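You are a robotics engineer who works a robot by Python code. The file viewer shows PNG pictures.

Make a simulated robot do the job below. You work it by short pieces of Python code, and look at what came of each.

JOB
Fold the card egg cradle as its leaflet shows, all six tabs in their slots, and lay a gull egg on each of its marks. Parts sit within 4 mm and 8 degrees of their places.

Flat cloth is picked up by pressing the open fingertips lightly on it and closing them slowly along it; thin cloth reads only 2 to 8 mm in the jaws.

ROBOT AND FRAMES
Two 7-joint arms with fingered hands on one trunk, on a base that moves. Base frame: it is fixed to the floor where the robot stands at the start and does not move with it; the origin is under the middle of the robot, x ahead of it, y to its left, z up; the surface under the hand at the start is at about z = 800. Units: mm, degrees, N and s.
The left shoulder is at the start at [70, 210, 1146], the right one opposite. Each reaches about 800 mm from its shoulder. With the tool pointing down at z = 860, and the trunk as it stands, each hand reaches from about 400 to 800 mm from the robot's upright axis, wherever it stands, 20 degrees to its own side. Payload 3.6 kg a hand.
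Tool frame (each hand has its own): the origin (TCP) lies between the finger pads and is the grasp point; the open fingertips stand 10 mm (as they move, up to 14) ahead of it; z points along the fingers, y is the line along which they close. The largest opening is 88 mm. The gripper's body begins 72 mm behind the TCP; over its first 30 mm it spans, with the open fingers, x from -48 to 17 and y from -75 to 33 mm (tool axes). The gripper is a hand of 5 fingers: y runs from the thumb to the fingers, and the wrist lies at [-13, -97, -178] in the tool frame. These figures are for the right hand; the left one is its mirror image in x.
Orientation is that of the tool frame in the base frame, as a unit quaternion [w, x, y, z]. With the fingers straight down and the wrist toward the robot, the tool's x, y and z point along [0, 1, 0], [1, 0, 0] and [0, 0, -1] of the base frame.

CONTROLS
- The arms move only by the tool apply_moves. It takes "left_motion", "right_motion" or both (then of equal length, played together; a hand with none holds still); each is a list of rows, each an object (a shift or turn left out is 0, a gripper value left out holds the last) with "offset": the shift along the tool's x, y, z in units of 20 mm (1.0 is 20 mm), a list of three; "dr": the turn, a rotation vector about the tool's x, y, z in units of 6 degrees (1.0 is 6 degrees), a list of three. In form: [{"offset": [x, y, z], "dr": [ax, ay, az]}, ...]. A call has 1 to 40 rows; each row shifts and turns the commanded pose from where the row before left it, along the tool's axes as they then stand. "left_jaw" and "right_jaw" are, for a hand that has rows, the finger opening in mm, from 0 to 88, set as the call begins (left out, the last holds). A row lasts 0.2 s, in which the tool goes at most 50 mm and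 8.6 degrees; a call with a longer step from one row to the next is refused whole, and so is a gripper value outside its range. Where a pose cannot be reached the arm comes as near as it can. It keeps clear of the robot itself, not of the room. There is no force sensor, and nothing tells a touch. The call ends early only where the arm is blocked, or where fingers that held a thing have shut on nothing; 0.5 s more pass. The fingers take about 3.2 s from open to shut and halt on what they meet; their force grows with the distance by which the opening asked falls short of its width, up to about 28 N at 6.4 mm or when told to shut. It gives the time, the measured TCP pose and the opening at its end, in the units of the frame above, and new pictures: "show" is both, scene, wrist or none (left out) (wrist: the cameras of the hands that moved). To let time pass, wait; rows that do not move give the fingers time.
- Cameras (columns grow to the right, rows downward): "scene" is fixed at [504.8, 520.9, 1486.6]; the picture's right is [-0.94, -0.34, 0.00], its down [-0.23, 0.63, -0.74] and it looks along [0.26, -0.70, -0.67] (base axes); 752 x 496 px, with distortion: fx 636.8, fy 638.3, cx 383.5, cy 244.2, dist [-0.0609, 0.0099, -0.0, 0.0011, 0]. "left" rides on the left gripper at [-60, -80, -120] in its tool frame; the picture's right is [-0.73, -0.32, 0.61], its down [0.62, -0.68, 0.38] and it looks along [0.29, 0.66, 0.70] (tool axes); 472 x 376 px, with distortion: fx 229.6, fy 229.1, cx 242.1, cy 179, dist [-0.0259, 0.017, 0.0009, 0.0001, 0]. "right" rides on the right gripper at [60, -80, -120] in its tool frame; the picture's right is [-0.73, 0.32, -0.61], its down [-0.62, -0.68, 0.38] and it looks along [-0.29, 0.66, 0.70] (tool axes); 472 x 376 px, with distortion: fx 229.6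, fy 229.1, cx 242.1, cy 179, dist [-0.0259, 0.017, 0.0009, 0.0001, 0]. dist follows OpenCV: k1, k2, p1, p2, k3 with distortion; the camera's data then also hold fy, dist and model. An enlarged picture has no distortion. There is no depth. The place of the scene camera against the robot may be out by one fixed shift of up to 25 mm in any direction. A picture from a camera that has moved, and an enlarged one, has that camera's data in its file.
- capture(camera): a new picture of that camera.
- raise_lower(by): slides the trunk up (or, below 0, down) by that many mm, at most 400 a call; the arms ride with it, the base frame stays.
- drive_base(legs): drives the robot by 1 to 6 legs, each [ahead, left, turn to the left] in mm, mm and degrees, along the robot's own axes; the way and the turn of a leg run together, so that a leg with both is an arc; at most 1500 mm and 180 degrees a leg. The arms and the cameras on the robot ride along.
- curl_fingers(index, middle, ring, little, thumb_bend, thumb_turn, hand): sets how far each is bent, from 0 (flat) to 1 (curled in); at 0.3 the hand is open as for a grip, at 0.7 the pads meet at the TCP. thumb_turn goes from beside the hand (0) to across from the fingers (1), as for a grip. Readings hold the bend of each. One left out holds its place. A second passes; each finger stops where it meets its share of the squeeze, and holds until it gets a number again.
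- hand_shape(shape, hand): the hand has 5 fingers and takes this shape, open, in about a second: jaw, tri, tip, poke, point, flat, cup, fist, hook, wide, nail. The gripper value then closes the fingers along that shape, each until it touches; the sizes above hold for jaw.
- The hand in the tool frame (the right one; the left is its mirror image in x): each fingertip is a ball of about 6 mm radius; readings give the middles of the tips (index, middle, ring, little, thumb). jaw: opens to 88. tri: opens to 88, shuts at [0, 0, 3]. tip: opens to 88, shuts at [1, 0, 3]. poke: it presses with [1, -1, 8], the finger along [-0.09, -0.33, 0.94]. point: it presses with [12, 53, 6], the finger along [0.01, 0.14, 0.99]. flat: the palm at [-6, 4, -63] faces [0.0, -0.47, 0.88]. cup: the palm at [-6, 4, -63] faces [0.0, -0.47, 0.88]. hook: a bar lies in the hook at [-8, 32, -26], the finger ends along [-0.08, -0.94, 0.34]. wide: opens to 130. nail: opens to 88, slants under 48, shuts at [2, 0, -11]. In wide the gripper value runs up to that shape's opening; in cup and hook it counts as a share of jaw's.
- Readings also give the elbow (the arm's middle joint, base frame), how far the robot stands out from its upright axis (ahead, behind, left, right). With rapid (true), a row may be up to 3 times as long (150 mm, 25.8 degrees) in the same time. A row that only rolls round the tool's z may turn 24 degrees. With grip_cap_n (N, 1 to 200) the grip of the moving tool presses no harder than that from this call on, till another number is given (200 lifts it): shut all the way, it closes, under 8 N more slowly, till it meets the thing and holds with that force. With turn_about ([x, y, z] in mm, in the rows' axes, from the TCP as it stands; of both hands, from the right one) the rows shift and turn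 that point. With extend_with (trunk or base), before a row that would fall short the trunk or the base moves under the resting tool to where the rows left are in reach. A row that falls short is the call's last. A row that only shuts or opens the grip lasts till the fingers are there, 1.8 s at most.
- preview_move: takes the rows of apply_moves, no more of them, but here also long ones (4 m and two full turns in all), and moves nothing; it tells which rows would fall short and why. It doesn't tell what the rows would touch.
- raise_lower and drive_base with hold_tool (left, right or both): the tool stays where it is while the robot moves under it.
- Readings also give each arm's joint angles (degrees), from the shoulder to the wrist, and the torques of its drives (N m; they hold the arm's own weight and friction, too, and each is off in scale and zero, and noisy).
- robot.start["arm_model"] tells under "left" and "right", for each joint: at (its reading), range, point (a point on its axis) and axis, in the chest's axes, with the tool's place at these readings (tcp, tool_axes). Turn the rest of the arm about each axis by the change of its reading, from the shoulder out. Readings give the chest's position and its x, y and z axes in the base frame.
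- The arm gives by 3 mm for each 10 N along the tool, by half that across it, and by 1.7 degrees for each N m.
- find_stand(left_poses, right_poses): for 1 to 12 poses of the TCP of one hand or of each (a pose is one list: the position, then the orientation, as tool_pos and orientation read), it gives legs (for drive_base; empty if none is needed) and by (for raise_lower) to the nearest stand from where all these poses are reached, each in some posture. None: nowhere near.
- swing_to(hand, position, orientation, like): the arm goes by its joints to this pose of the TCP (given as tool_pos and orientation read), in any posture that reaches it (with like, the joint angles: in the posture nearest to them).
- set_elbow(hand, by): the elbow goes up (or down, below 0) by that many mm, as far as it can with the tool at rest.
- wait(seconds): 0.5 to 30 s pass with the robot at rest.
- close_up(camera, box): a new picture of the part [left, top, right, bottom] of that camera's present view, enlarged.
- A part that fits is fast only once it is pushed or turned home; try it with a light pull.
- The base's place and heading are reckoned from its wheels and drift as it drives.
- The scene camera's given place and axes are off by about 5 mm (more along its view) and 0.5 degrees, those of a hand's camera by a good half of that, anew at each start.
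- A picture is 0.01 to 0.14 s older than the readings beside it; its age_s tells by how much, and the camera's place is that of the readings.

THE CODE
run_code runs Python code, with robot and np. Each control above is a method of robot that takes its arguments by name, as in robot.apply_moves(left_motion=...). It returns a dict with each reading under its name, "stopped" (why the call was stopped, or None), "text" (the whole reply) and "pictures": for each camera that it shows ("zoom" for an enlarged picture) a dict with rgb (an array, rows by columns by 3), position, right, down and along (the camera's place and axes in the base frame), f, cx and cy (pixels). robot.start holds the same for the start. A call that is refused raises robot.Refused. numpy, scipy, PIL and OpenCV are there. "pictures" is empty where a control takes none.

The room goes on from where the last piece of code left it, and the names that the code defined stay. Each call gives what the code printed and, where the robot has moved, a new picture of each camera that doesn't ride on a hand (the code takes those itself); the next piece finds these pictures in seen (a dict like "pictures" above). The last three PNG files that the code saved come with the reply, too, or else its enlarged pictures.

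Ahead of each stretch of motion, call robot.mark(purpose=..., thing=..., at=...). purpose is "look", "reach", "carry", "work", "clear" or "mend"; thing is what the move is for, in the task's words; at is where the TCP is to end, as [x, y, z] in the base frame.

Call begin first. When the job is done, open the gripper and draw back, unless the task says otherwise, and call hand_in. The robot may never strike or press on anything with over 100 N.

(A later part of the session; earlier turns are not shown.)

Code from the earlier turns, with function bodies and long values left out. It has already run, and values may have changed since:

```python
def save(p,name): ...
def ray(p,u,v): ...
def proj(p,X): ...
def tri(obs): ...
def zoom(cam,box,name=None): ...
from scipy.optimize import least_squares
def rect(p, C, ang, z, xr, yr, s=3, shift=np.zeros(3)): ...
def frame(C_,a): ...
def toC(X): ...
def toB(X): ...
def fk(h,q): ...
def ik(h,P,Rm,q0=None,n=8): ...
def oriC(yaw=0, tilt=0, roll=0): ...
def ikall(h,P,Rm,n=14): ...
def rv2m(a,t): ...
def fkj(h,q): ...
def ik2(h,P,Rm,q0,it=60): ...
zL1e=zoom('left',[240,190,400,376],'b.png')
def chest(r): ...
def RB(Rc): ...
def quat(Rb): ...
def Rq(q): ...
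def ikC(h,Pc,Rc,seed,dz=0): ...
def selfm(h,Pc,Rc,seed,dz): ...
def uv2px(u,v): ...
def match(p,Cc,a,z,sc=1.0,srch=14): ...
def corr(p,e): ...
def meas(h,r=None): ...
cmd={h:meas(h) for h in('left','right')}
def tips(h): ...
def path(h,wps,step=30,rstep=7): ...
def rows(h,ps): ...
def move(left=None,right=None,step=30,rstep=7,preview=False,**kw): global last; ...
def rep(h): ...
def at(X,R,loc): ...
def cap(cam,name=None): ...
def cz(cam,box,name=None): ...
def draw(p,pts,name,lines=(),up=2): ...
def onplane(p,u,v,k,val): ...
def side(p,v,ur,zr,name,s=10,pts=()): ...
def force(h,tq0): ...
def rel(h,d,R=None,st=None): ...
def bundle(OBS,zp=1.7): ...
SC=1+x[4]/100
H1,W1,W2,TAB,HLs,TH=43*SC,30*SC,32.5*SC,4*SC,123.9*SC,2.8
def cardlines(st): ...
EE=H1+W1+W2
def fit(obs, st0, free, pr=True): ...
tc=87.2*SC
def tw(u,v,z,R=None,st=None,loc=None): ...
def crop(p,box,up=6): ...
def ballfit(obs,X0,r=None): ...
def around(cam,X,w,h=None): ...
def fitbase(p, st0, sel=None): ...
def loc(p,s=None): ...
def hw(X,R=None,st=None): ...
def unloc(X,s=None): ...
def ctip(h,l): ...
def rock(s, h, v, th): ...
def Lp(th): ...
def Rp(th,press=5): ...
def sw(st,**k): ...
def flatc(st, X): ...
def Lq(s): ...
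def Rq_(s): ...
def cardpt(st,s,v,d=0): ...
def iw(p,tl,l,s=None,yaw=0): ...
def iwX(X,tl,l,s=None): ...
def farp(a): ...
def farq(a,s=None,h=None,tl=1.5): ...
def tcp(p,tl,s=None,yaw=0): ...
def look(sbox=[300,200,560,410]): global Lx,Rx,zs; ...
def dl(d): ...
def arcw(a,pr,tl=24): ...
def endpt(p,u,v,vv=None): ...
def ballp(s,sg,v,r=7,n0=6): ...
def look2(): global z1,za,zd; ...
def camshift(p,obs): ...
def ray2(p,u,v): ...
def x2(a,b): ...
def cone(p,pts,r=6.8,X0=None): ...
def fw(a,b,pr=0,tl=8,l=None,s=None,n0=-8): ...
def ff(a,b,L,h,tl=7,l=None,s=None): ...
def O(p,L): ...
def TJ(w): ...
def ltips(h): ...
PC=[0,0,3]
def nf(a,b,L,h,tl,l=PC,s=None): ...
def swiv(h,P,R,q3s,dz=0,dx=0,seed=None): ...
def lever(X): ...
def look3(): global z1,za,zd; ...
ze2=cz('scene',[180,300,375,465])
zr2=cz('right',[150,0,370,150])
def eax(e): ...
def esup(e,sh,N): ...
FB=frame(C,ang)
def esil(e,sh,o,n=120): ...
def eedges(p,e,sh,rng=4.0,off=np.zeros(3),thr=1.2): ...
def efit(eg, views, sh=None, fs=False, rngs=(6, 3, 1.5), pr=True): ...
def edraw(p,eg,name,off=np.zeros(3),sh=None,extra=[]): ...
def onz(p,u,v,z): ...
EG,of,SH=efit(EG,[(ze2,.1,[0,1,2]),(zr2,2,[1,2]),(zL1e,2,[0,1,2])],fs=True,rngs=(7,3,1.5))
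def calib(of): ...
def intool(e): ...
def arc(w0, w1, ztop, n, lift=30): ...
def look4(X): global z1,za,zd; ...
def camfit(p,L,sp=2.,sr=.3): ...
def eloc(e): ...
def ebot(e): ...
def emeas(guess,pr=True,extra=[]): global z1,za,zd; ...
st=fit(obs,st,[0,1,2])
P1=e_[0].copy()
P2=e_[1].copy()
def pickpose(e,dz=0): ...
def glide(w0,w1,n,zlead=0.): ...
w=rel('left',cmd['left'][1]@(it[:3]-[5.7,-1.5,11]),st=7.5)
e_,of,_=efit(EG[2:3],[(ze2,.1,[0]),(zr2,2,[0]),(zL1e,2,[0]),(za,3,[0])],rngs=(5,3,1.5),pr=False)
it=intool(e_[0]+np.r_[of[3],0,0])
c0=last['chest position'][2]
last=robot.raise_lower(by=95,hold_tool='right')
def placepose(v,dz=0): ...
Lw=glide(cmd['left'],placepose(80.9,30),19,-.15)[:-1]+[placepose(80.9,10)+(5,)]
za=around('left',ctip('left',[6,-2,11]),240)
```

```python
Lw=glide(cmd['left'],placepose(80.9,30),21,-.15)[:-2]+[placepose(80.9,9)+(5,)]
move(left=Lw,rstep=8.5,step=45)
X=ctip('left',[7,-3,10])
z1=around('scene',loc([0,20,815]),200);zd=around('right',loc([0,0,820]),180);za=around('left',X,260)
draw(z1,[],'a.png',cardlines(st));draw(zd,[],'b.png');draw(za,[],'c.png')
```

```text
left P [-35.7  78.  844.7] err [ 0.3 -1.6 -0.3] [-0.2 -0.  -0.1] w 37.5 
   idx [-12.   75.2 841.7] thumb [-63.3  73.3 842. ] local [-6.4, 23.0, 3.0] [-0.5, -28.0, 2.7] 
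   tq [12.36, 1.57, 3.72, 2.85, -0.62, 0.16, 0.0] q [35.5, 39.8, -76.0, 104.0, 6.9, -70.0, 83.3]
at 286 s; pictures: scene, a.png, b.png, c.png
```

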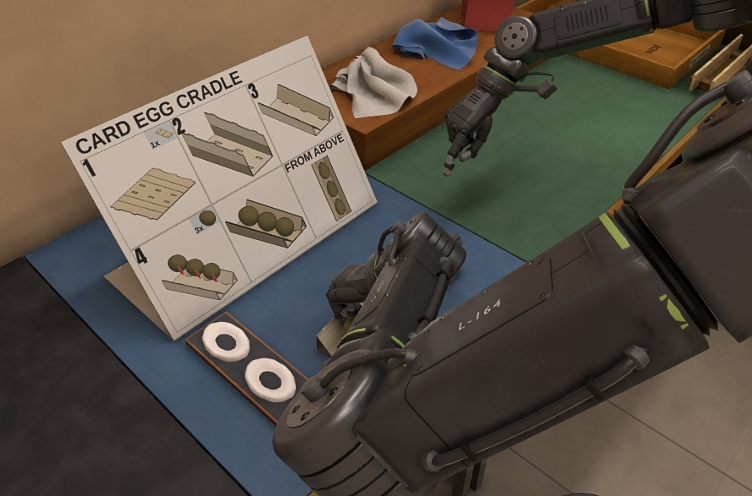

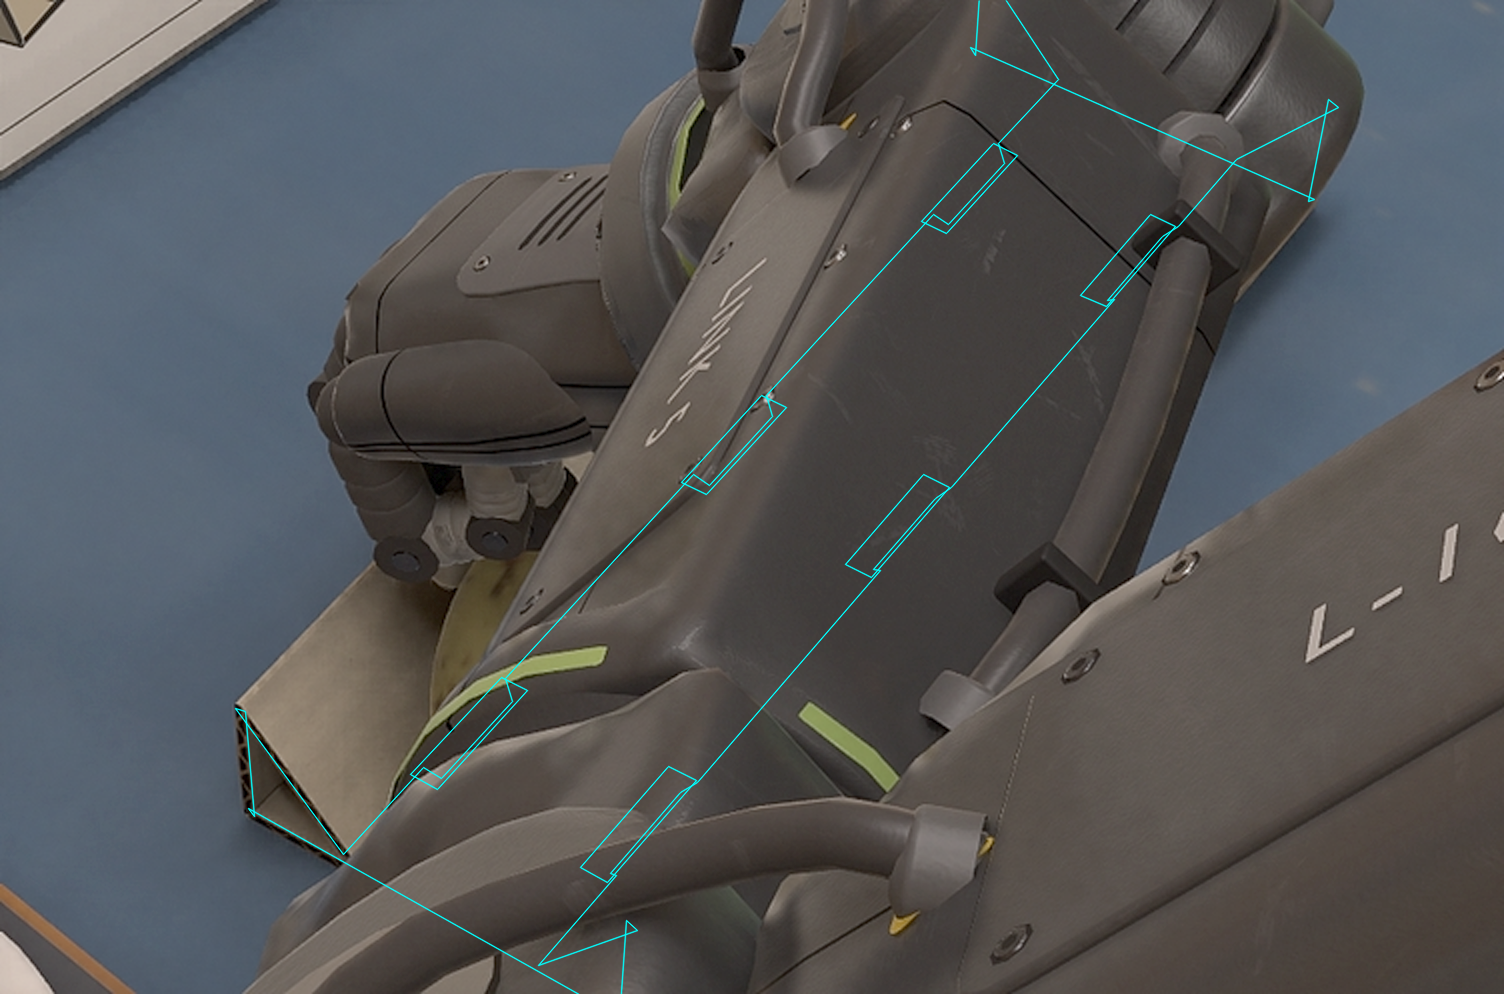

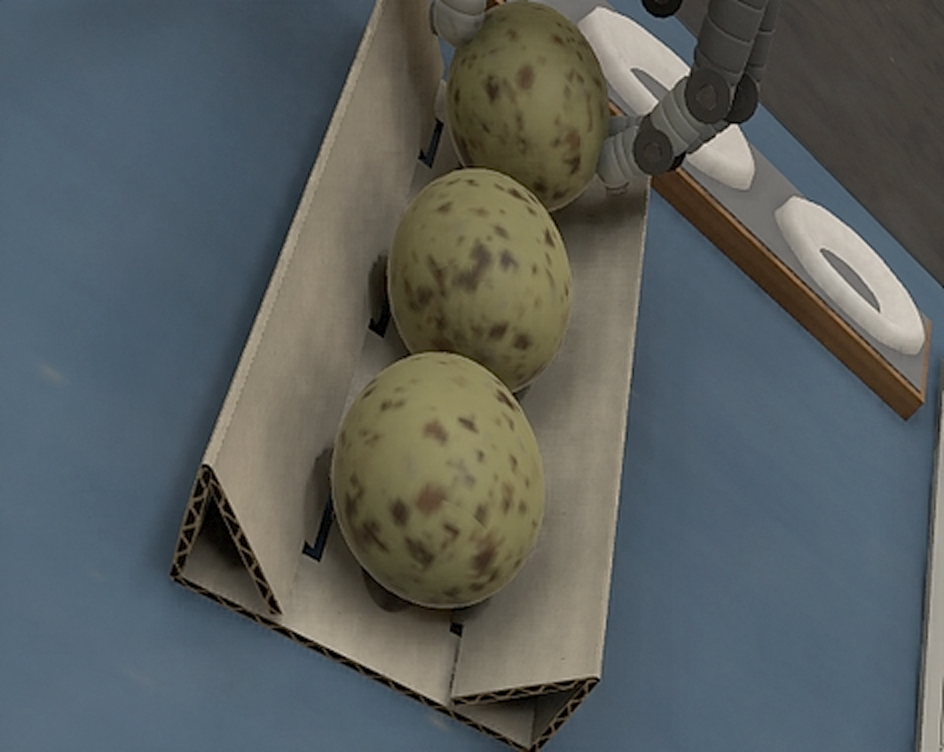

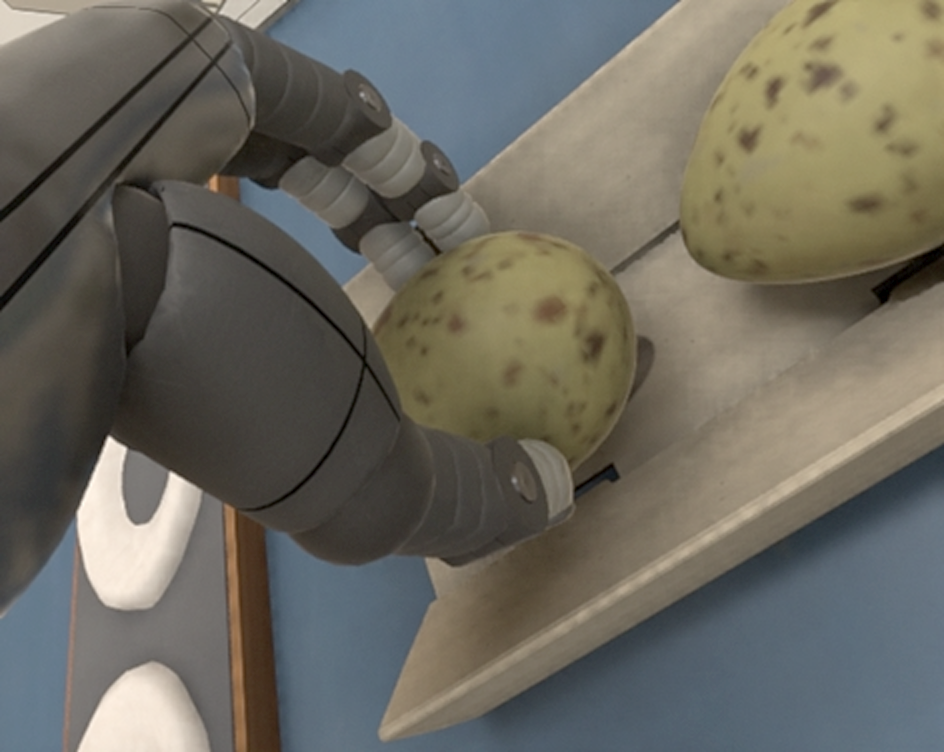

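```python
def jfit(e,views,rngs=(4,2,1.5)):
    # views: (pic,sp,sr,card points,[fixed eggs])
    x=np.r_[e,np.zeros(6*len(views))];rb=lambda d:np.sign(d)*np.sqrt(np.log1p((d/.25)**2))*.5
    for rng in rngs:
        ed=[]
        for j,v in enumerate(views):
            q=corr(v[0],x[5+6*j:11+6*j]);A=FB@np.array([q['right'],q['down'],q['along']]).T
            for k,g in enumerate([x[:5]]+list(v[4])):
                E_=eedges(q,g,SH,rng)
                if len(E_): ed.append((j,k,E_[:,2:]@A))
        def f(x,pr=False):
            r=[];Q=[corr(v[0],x[5+6*j:11+6*j]) for j,v in enumerate(views)]
            for j,k,Nc in ed:
                q=Q[j];N=Nc@(FB@np.array([q['right'],q['down'],q['along']]).T).T;d=esup(x[:5] if k==0 else views[j][4][k-1],SH,N)[0]-N@toC(q['position'])-.1;r.append(rb(d))
                if pr: print(' view',j,'egg',k,len(d),'mad %.2f'%np.median(np.abs(d)))
            for j,v in enumerate(views):
                q=Q[j];rr=[(proj(q,toB(cardpt(st,*o[3:])))[0]-o[1:3])*np.linalg.norm(toB(cardpt(st,*o[3:]))-q['position'])/q['f']/.35 for o in O(q,v[3])];r+=rr+[x[5+6*j:8+6*j]/v[1],x[8+6*j:11+6*j]/v[2]]
                if pr and rr: print(' cam',x[5+6*j:11+6*j],np.concatenate(rr)*.35)
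            r.append(np.array([(x[3]-90-st[2])/3,(x[4]+4.5)/2]))
            return np.concatenate(r)
        s=least_squares(f,x);x=s.x
    f(x,True);print('egg local',eloc(x[:5]),'bottom %.1f'%ebot(x[:5]),'sd',np.sqrt(np.diag(np.linalg.inv(s.jac.T@s.jac)))[:5]);return x[:5],x[5:].reshape(-1,6)
RP=[(318,561,-16*SC,-tc-14*SC),(383,337,-16*SC,-14*SC),(431,169,-16*SC,tc-14*SC),(449,631,16*SC,-tc-14*SC),(449,699,EE,-HLs,2.8),(282,612,-EE,-HLs,2.8)]
LP=[(613,463,-16*SC,tc-14*SC),(870,290,-16*SC,14*SC),(432,601,-EE,HLs,2.8)]
V=[(z1,.05,.003,[],[]),(zd,2,.3,RP,[P1,P2]),(za,2,.5,LP,[P2])]
e3,cams=jfit(np.r_[X,90+st[2],-4],V)
for v,n,c in zip(V,'abc',cams): edraw(corr(v[0],c),[e3]+v[4],n+'.png')
```

```text
view 0 egg 0 6 mad 0.23
 view 1 egg 0 58 mad 0.16
 view 1 egg 1 77 mad 0.14
 view 1 egg 2 67 mad 0.33
 view 2 egg 0 58 mad 0.20
 view 2 egg 1 51 mad 0.14
 cam [-0.7 -1.  -1.2 -0.2  0.1 -0. ] [ 0.1  0.6 -0.3  0.6 -0.4 -0.1 -0.3  0.3  0.1 -0.9 -0.2  0.2]
 cam [-0.4  1.3  0.9  0.1  0.1 -0.3] [ 0.5 -0.8  0.2  0.1 -0.2  0.2]
egg local [ -0.2  82.5 832.7   0.6  -5.1] bottom 809.9 sd [0.2 0.2 0.3 1.1 1.4]
at 286 s; pictures: a.png, b.png, c.png
```

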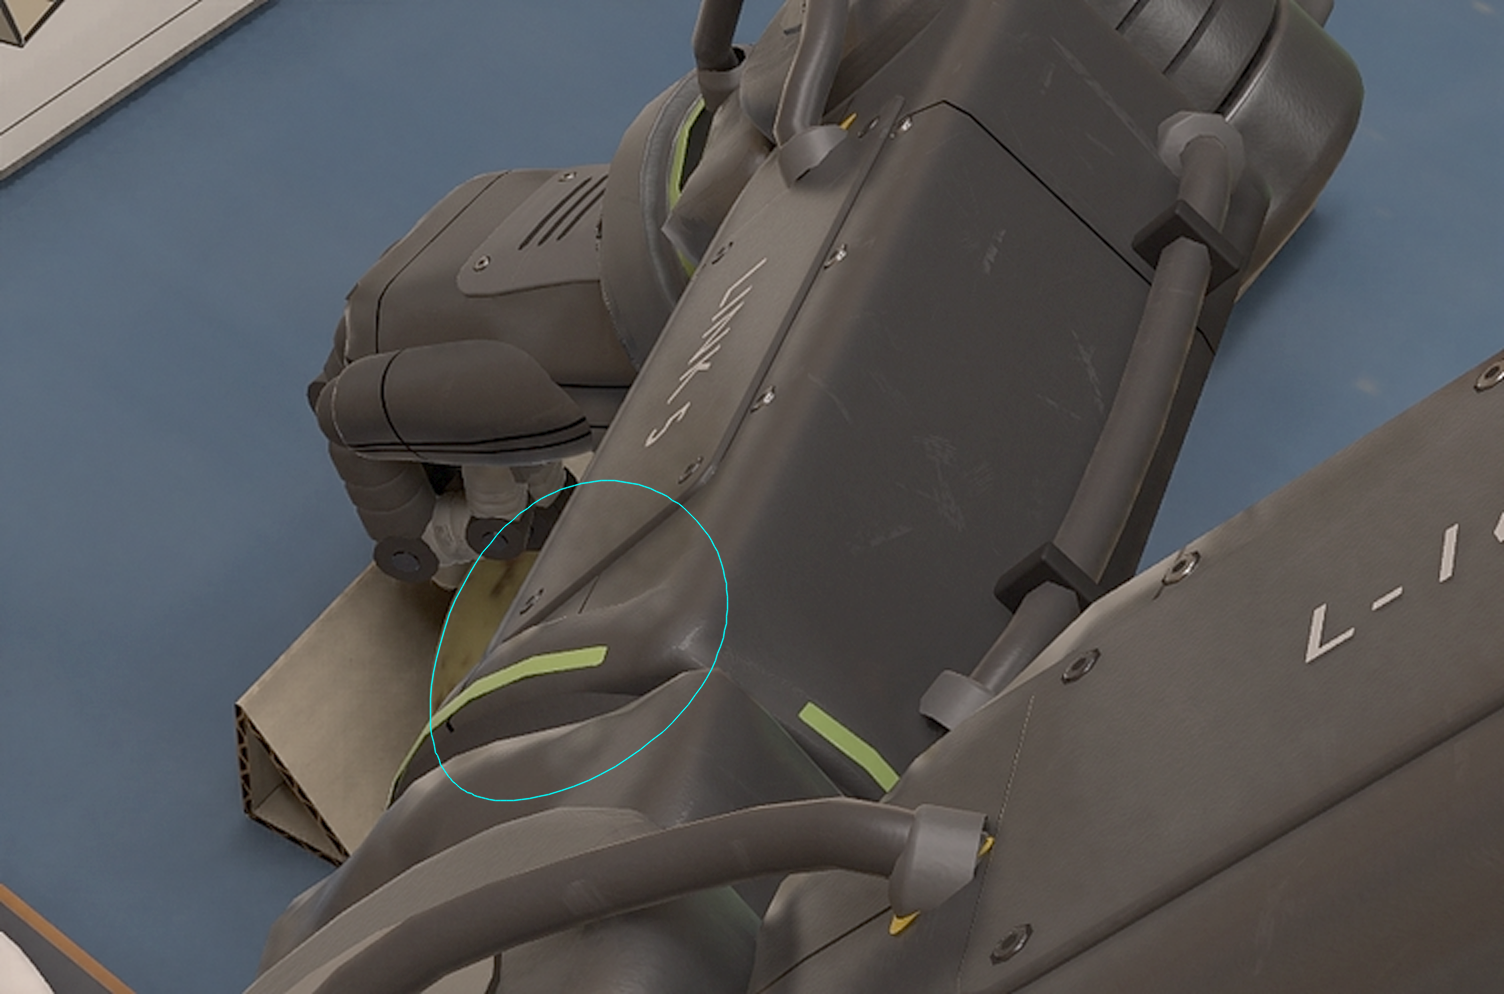

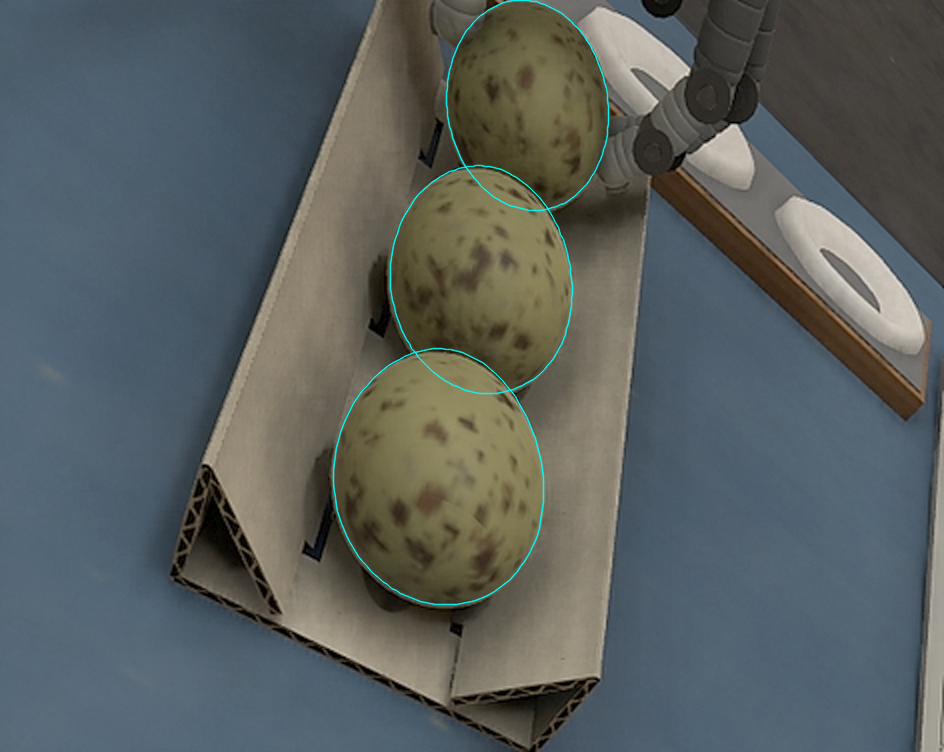

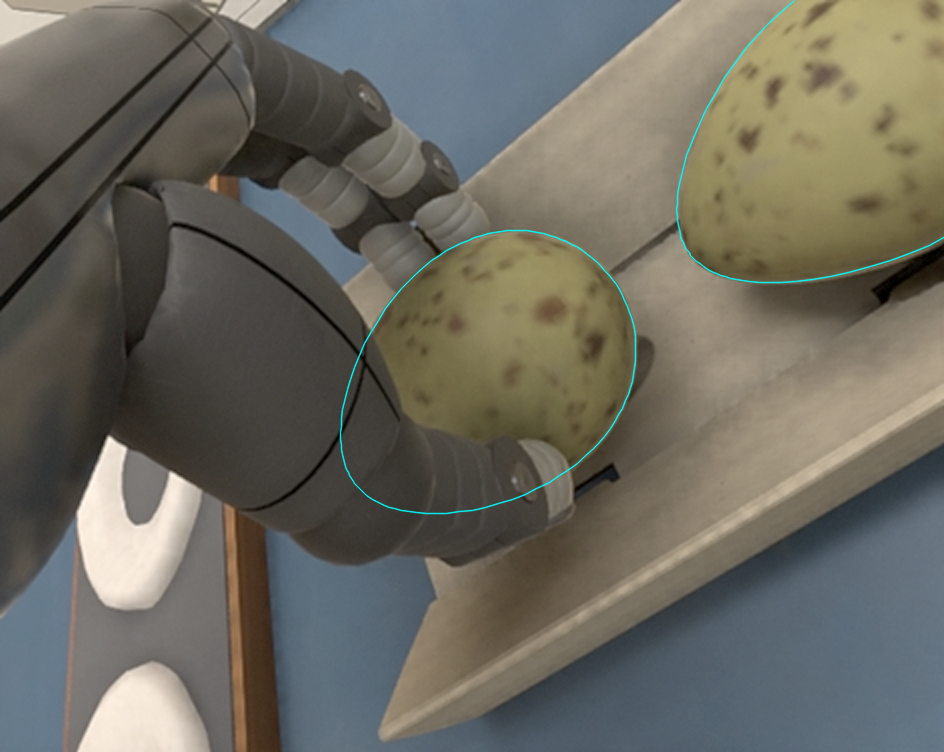

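```python
d=dl([-0.3,-2.8,-7.6])
w0=rel('left',d*[1,1,.5],st=2);w1=rel('left',d,st=1.4)
move(left=[w0,w1,w1])
def meas3(g):
    global z1,zd,za,e3,cams
    z1=around('scene',loc([0,20,815]),200);zd=around('right',loc([0,0,820]),180);za=around('left',g[:3],260)
    V=[(z1,.05,.003,[],[]),(corr(zd,CR),.6,.1,[],[P1,P2]),(corr(za,CL*[0,0,0,1,1,1]),2,.2,[],[P2])]
    e3,cams=jfit(g,V)
    for v,n,c in zip(V,'abc',cams): edraw(corr(v[0],c),[e3]+v[4],n+'.png',extra=cardlines(st))
CR,CL=cams[1].copy(),cams[2].copy()
meas3(e3+np.r_[d,0,0])
```

```text
left P [-36.8  76.7 837.3] err [-0.9 -0.1 -0.1] [-0.2 -0.  -0.1] w 37.5 
   idx [-13.1  73.8 834.3] thumb [-65.3  72.5 834.3] local [-6.4, 23.0, 3.0] [0.1, -28.8, 3.0] 
   tq [11.22, 1.57, 3.6, 2.93, -0.76, 0.04, 0.04] q [34.9, 39.0, -76.2, 102.6, 6.1, -69.3, 83.6]
 view 0 egg 0 12 mad 0.58
 view 1 egg 0 77 mad 0.16
 view 1 egg 1 77 mad 0.19
 view 1 egg 2 64 mad 0.18
 view 2 egg 0 57 mad 0.27
 view 2 egg 1 52 mad 0.24
egg local [ -0.4  80.7 825.6   0.5  -5.4] bottom 802.8 sd [0.2 0.2 0.3 1.  1.4]
at 288 s; pictures: scene, a.png, b.png, c.png
```

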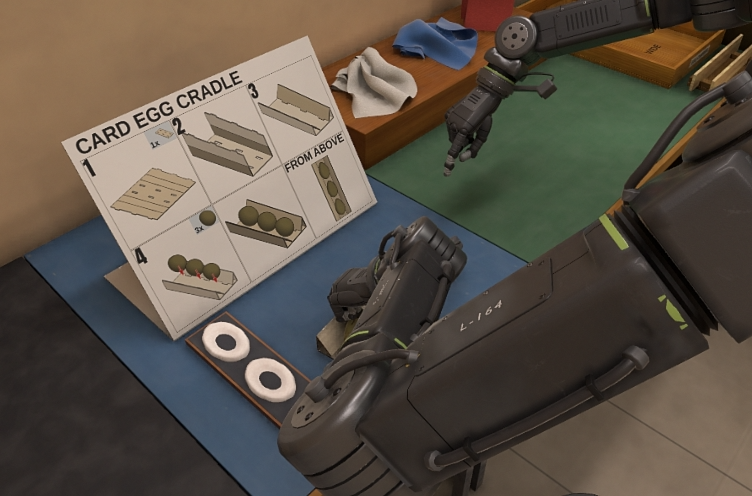

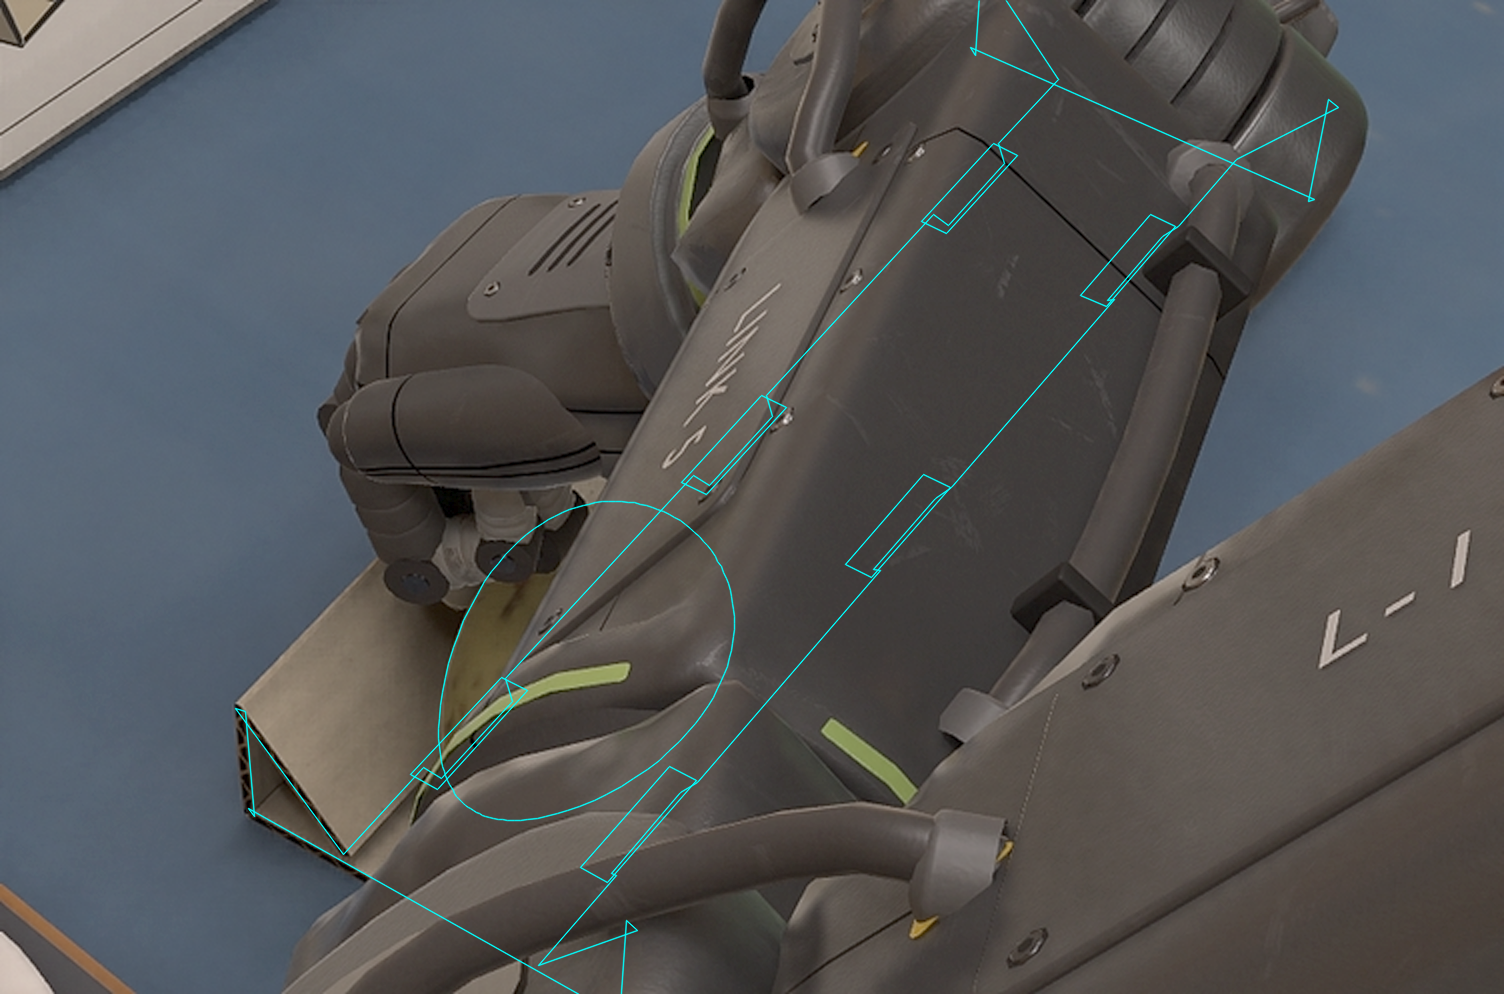

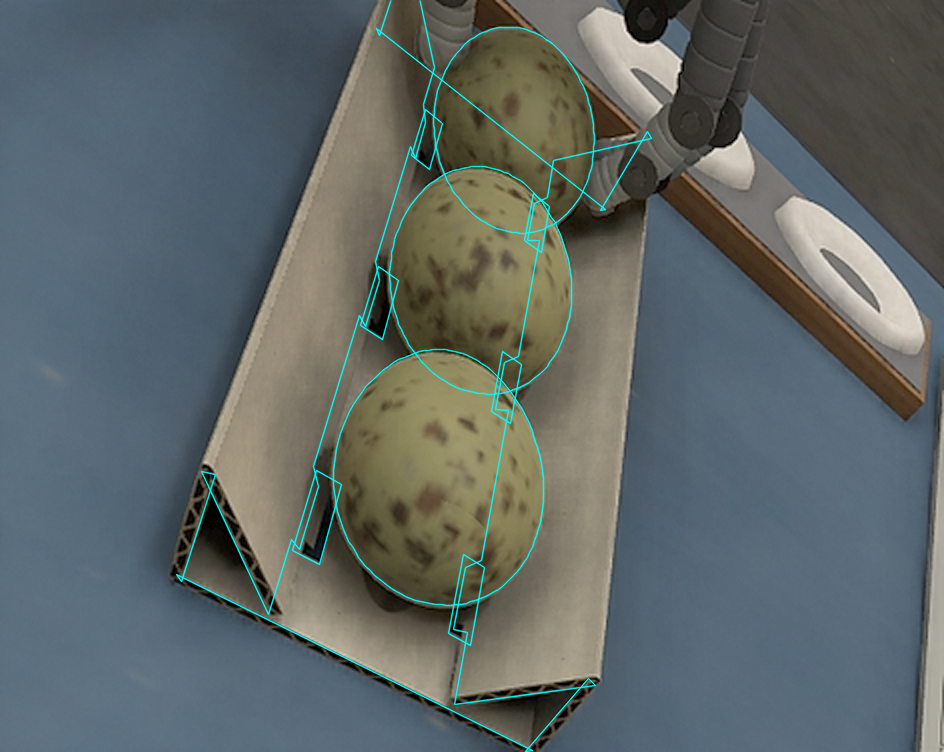

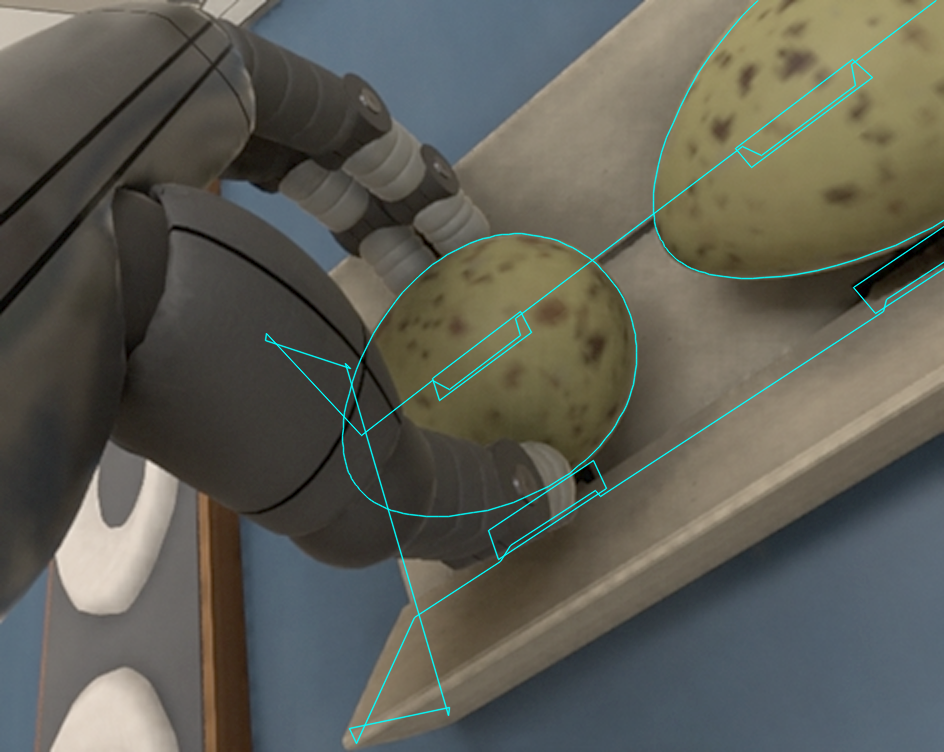

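```python
robot.mark(purpose='carry',thing='third gull egg',at=list(toB(cmd['left'][0]+[0,0,-0.6])))
move(left=[rel('left',[0,0,-0.6])])
robot.mark(purpose='clear',thing='third gull egg',at=list(toB(cmd['left'][0]+[0,0,41])))
move(left=[rel('left',[0,0,0]),rel('left',[0,0,0.5]),rel('left',[0,0,1])],left_jaw=48)
print(last['left_gripper_width'])
if last['left_gripper_width']>45:
    move(left=[rel('left',dl([-0.5,0,7]),st=2.7),rel('left',dl([-0.5,0,40]),st=11)])
print(cmd['left'][0],last['left_joint angles'])
for d,yaw,tilt in [([-60,230,70],-20,15),([-80,260,60],0,15),([-60,300,60],0,15),([-100,280,60],20,20)]:
    print(d,yaw,tilt)
    move(left=[rel('left',[-10,20,35],oriC(5,8,0)),rel('left',d,oriC(yaw,tilt,0))],preview=True)
print(np.round(cmd['left'][1].as_matrix() if hasattr(cmd['left'][1],'as_matrix') else cmd['left'][1],3))
```

```text
left P [-37.1  76.5 836.8] err [-1.2 -0.4  0. ] [-0.2 -0.  -0.1] w 37.5 
   idx [-13.4  73.6 833.8] thumb [-65.6  72.2 833.8] local [-6.4, 23.0, 3.0] [0.1, -28.8, 3.0] 
   tq [11.41, 2.01, 3.62, 2.64, -0.49, 0.11, -0.02] q [34.9, 39.0, -76.2, 102.6, 6.0, -69.2, 83.7]
left P [-36.1  75.9 838.5] err [-0.2 -0.9  0.7] [-0.2 -0.  -0.1] w 49.1 
   idx [ -5.8  74.  834.7] thumb [-65.9  70.3 835.1] local [-6.4, 29.7, 3.8] [-1.1, -30.3, 3.4] 
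   tq [12.27, 2.18, 3.63, 3.35, -0.62, 0.03, 0.01] q [34.9, 39.1, -76.1, 102.8, 6.1, -69.4, 83.6]
49.1
left P [-35.3  77.  877.8] err [1.1 0.2 0. ] [-0.2 -0.1 -0.1] w 49.1 
   idx [ -5.   75.1 874.1] thumb [-65.1  71.4 874.3] local [-6.4, 29.7, 3.8] [-1.1, -30.3, 3.4] 
   tq [12.39, 2.17, 3.9, 3.37, -0.56, 0.02, -0.02] q [36.8, 41.2, -73.9, 109.6, 9.6, -74.8, 81.5]
[-36.4  76.8 877.8] [36.8, 41.2, -73.9, 109.6, 9.6, -74.8, 81.5]
[-60, 230, 70] -20 15
every row is in reach
left fingertips at the last pose, as now bent (base frame): [[791.0, 188.0, 951.0], [800.0, 198.0, 951.0], [775.0, 241.0, 990.0], [780.0, 250.0, 995.0], [751.0, 233.0, 936.0]]
[-80, 260, 60] 0 15
every row is in reach
left fingertips at the last pose, as now bent (base frame): [[792.0, 231.0, 941.0], [797.0, 243.0, 941.0], [759.0, 275.0, 979.0], [760.0, 285.0, 985.0], [740.0, 259.0, 926.0]]
[-60, 300, 60] 0 15
every row is in reach
left fingertips at the last pose, as now bent (base frame): [[826.0, 260.0, 940.0], [831.0, 273.0, 940.0], [793.0, 304.0, 979.0], [794.0, 314.0, 985.0], [774.0, 288.0, 926.0]]
[-100, 280, 60] 20 20
every row is in reach
left fingertips at the last pose, as now bent (base frame): [[785.0, 267.0, 943.0], [786.0, 280.0, 943.0], [736.0, 297.0, 978.0], [734.0, 307.0, 983.0], [728.0, 275.0, 923.0]]
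[[-0.2  1.   0. ]
 [ 1.   0.2  0. ]
 [ 0.   0.  -1. ]]
at 292 s; pictures: scene
```

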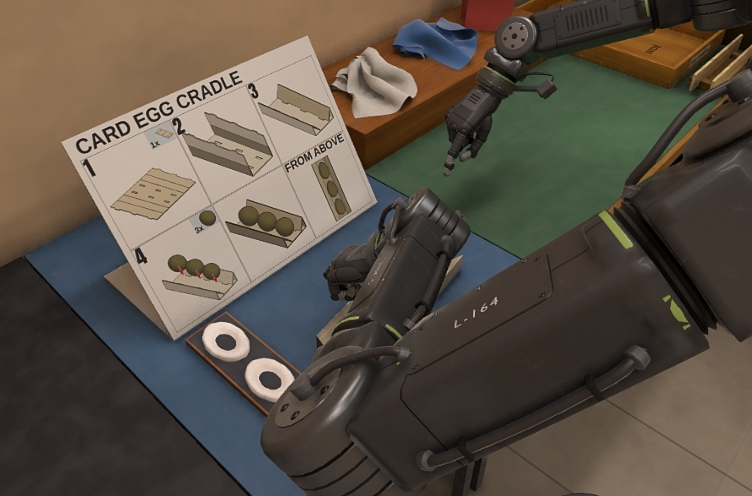

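```python
zd=around('right',loc([0,0,820]),180);za=around('left',e3[:3],300)
edraw(corr(zd,CR),[e3,P1,P2],'a.png',extra=cardlines(st))
edraw(corr(za,CL*[0,0,0,1,1,1]),[e3,P2],'b.png',extra=cardlines(st))
print(last['left_elbow'])
for d,yaw,tilt in [([-150,200,80],0,20),([-150,260,80],0,20),([-180,280,60],-10,25)]:
    print(d,yaw,tilt)
    move(left=[rel('left',[-15,25,30],oriC(7,7,0)),rel('left',d,oriC(yaw,tilt,0))],preview=True)
```

```text
[615.3, 303.1, 1114.2]
[-150, 200, 80] 0 20
every row is in reach
left fingertips at the last pose, as now bent (base frame): [[703.0, 203.0, 963.0], [709.0, 216.0, 963.0], [667.0, 249.0, 998.0], [669.0, 259.0, 1003.0], [653.0, 231.0, 943.0]]
[-150, 260, 80] 0 20
every row is in reach
left fingertips at the last pose, as now bent (base frame): [[727.0, 258.0, 963.0], [732.0, 271.0, 963.0], [691.0, 304.0, 998.0], [692.0, 314.0, 1003.0], [676.0, 286.0, 943.0]]
[-180, 280, 60] -10 25
every row is in reach
left fingertips at the last pose, as now bent (base frame): [[703.0, 285.0, 946.0], [711.0, 297.0, 945.0], [673.0, 338.0, 976.0], [676.0, 348.0, 981.0], [659.0, 320.0, 921.0]]
at 292 s; pictures: scene, a.png, b.png
```

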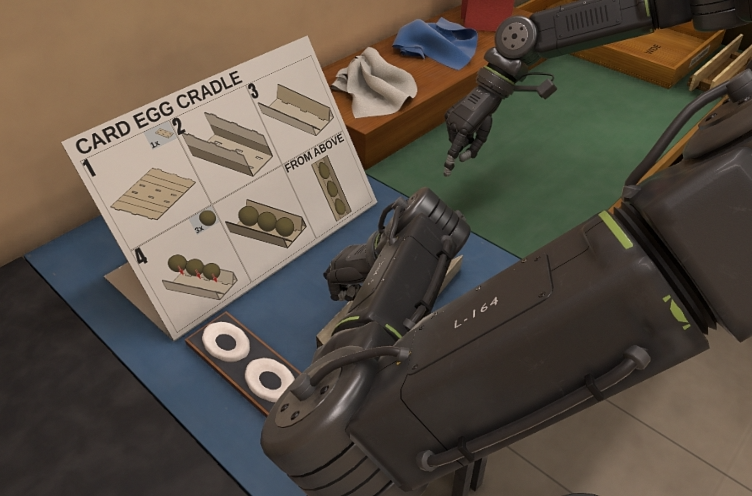

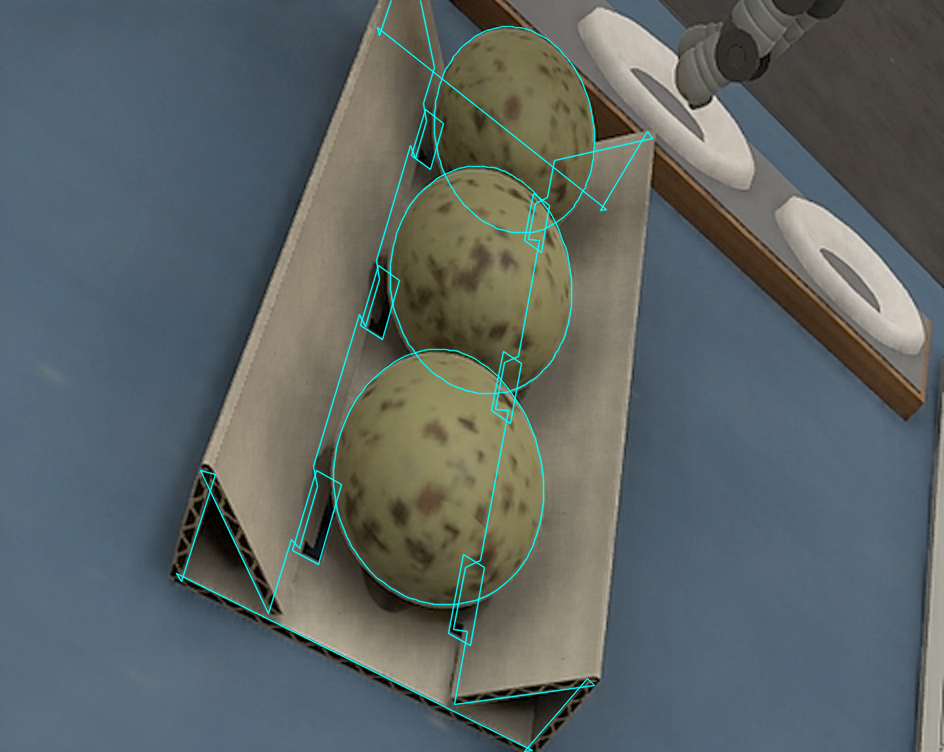

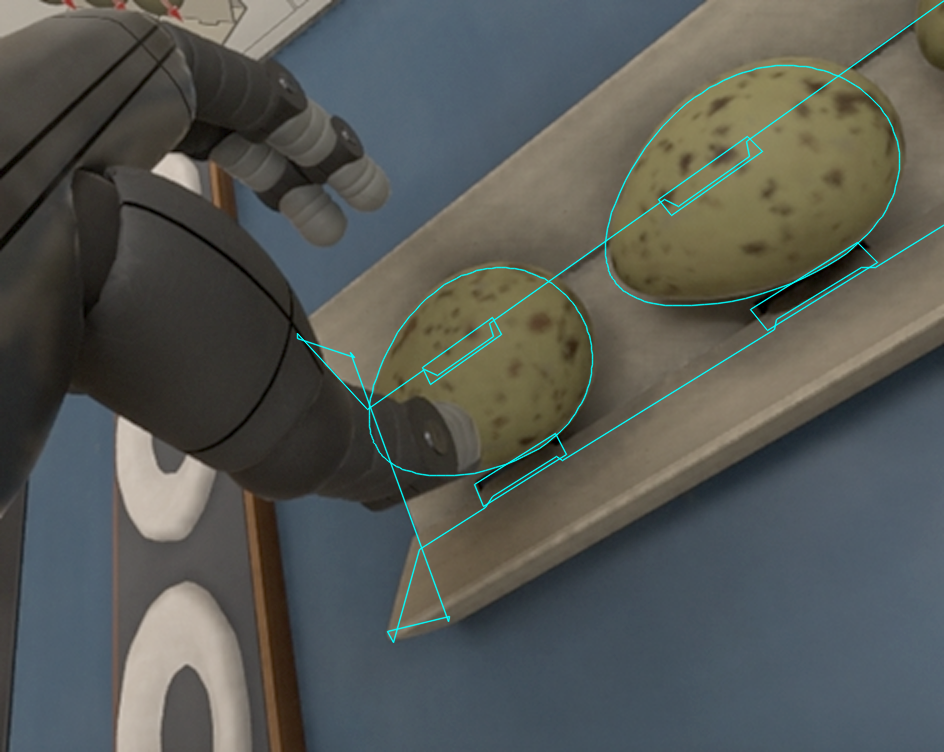

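```python
za_keep=za
w=[rel('left',[-15,25,30],oriC(7,7,0)),rel('left',[-150,260,80],oriC(0,20,0))]
robot.mark(purpose='clear',thing='third gull egg',at=list(toB(w[-1][0])))
move(left=w,left_jaw=80)
z1=around('scene',loc([0,0,815]),200);zd=around('right',loc([0,0,820]),180)
draw(z1,[],'a.png');draw(zd,[],'b.png')
```

```text
left P [-187.9  336.   957.2] err [-1.5 -0.8 -0.6] [-0.5  0.2 -0.3] w 78.0 
   idx [-143.3  327.8  970. ] thumb [-231.9  336.2  938.7] local [-8.1, 46.3, 3.2] [0.2, -47.6, 2.5] 
   tq [3.33, 7.57, 2.0, 0.97, -0.47, -0.41, 0.04] q [18.6, 103.5, -86.6, 129.3, -58.1, -42.7, 140.8]
at 295 s; pictures: scene, a.png, b.png
```

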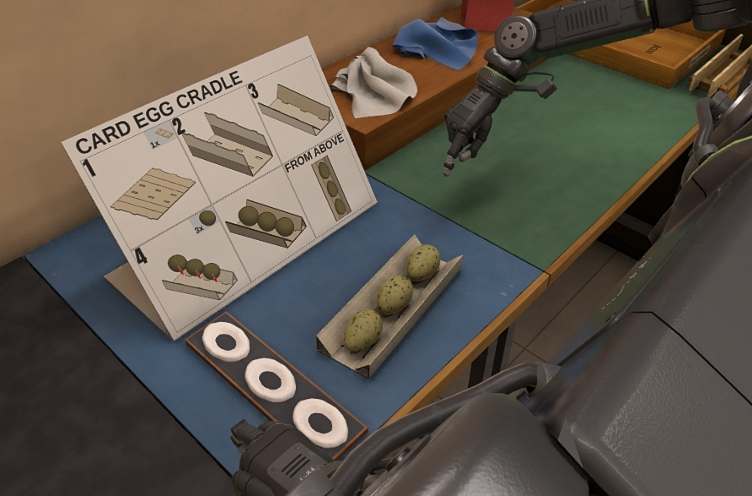

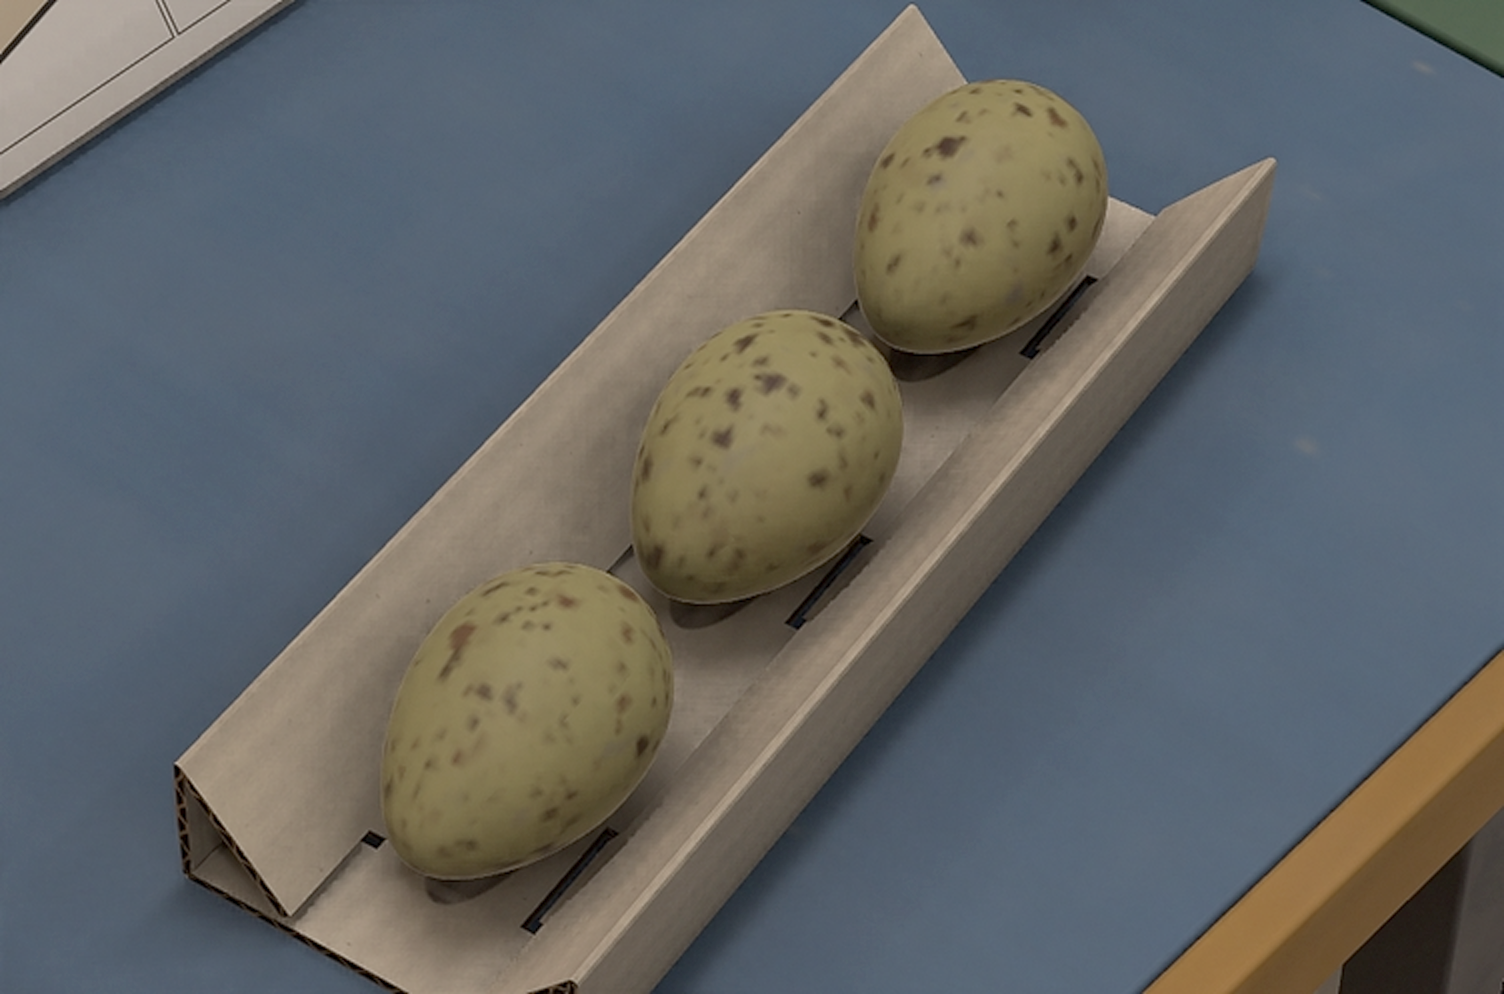

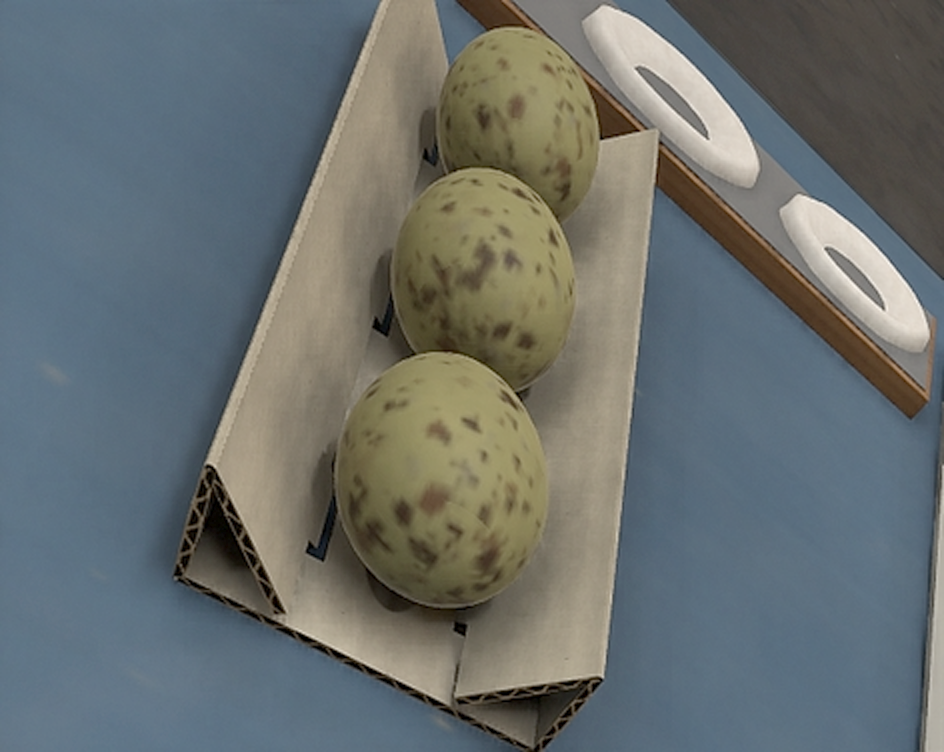

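```python
z1=around('scene',loc([0,10,812]),230)
V=[(z1,.05,.003,[],[]),(corr(zd,CR),.8,.15,[],[P1,P2]),(corr(za_keep,CL*[0,0,0,1,1,1]),2,.2,[],[P2])]
P3,cams=jfit(e3,V)
V2=[(z1,.1,range(3)),(corr(corr(zd,CR),cams[1]),.2,range(3))]
e,of,_=efit(np.array([P1,P2,P3]),V2,rngs=(3,2,1.5))
for x in e: print('egg local',eloc(x),'bottom %.1f'%ebot(x))
edraw(z1,e,'a.png',of[0],extra=cardlines(st))
zl=cz('scene',[210,70,380,270]);draw(zl,[],'b.png')
zz=around('scene',loc([0,85,808]),125);draw(zz,[],'c.png')
```

```text
view 0 egg 0 101 mad 0.13
 view 1 egg 0 85 mad 0.13
 view 1 egg 1 79 mad 0.25
 view 1 egg 2 57 mad 0.20
 view 2 egg 0 79 mad 0.27
 view 2 egg 1 112 mad 0.23
egg local [ -0.5  80.5 825.8   1.4  -3.5] bottom 802.8 sd [0.1 0.1 0.2 0.5 0.6]
[[-15.2 -73.3 825.7 101.9  -2.1]
 [-28.2   6.8 826.  100.4  -1.7]
 [-40.3  85.8 825.7 100.   -2.4]] off [[ 0.  -0.   0. ]
 [-0.   0.1 -0. ]] sh [34.2 22.9 20.7]
 view 0 egg 0 99 mad 0.12 mean 0.04
 view 0 egg 1 99 mad 0.17 mean 0.09
 view 0 egg 2 103 mad 0.11 mean 0.06
 view 1 egg 0 79 mad 0.19 mean 0.04
 view 1 egg 1 58 mad 0.23 mean 0.16
 view 1 egg 2 83 mad 0.14 mean 0.05
egg local [  0.2 -80.7 825.7   3.2  -2.1] bottom 802.6
egg local [ -0.5   0.5 826.    1.6  -1.7] bottom 802.9
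egg local [ -0.4  80.4 825.7   1.3  -2.4] bottom 802.7
at 295 s; pictures: a.png, b.png, c.png
```

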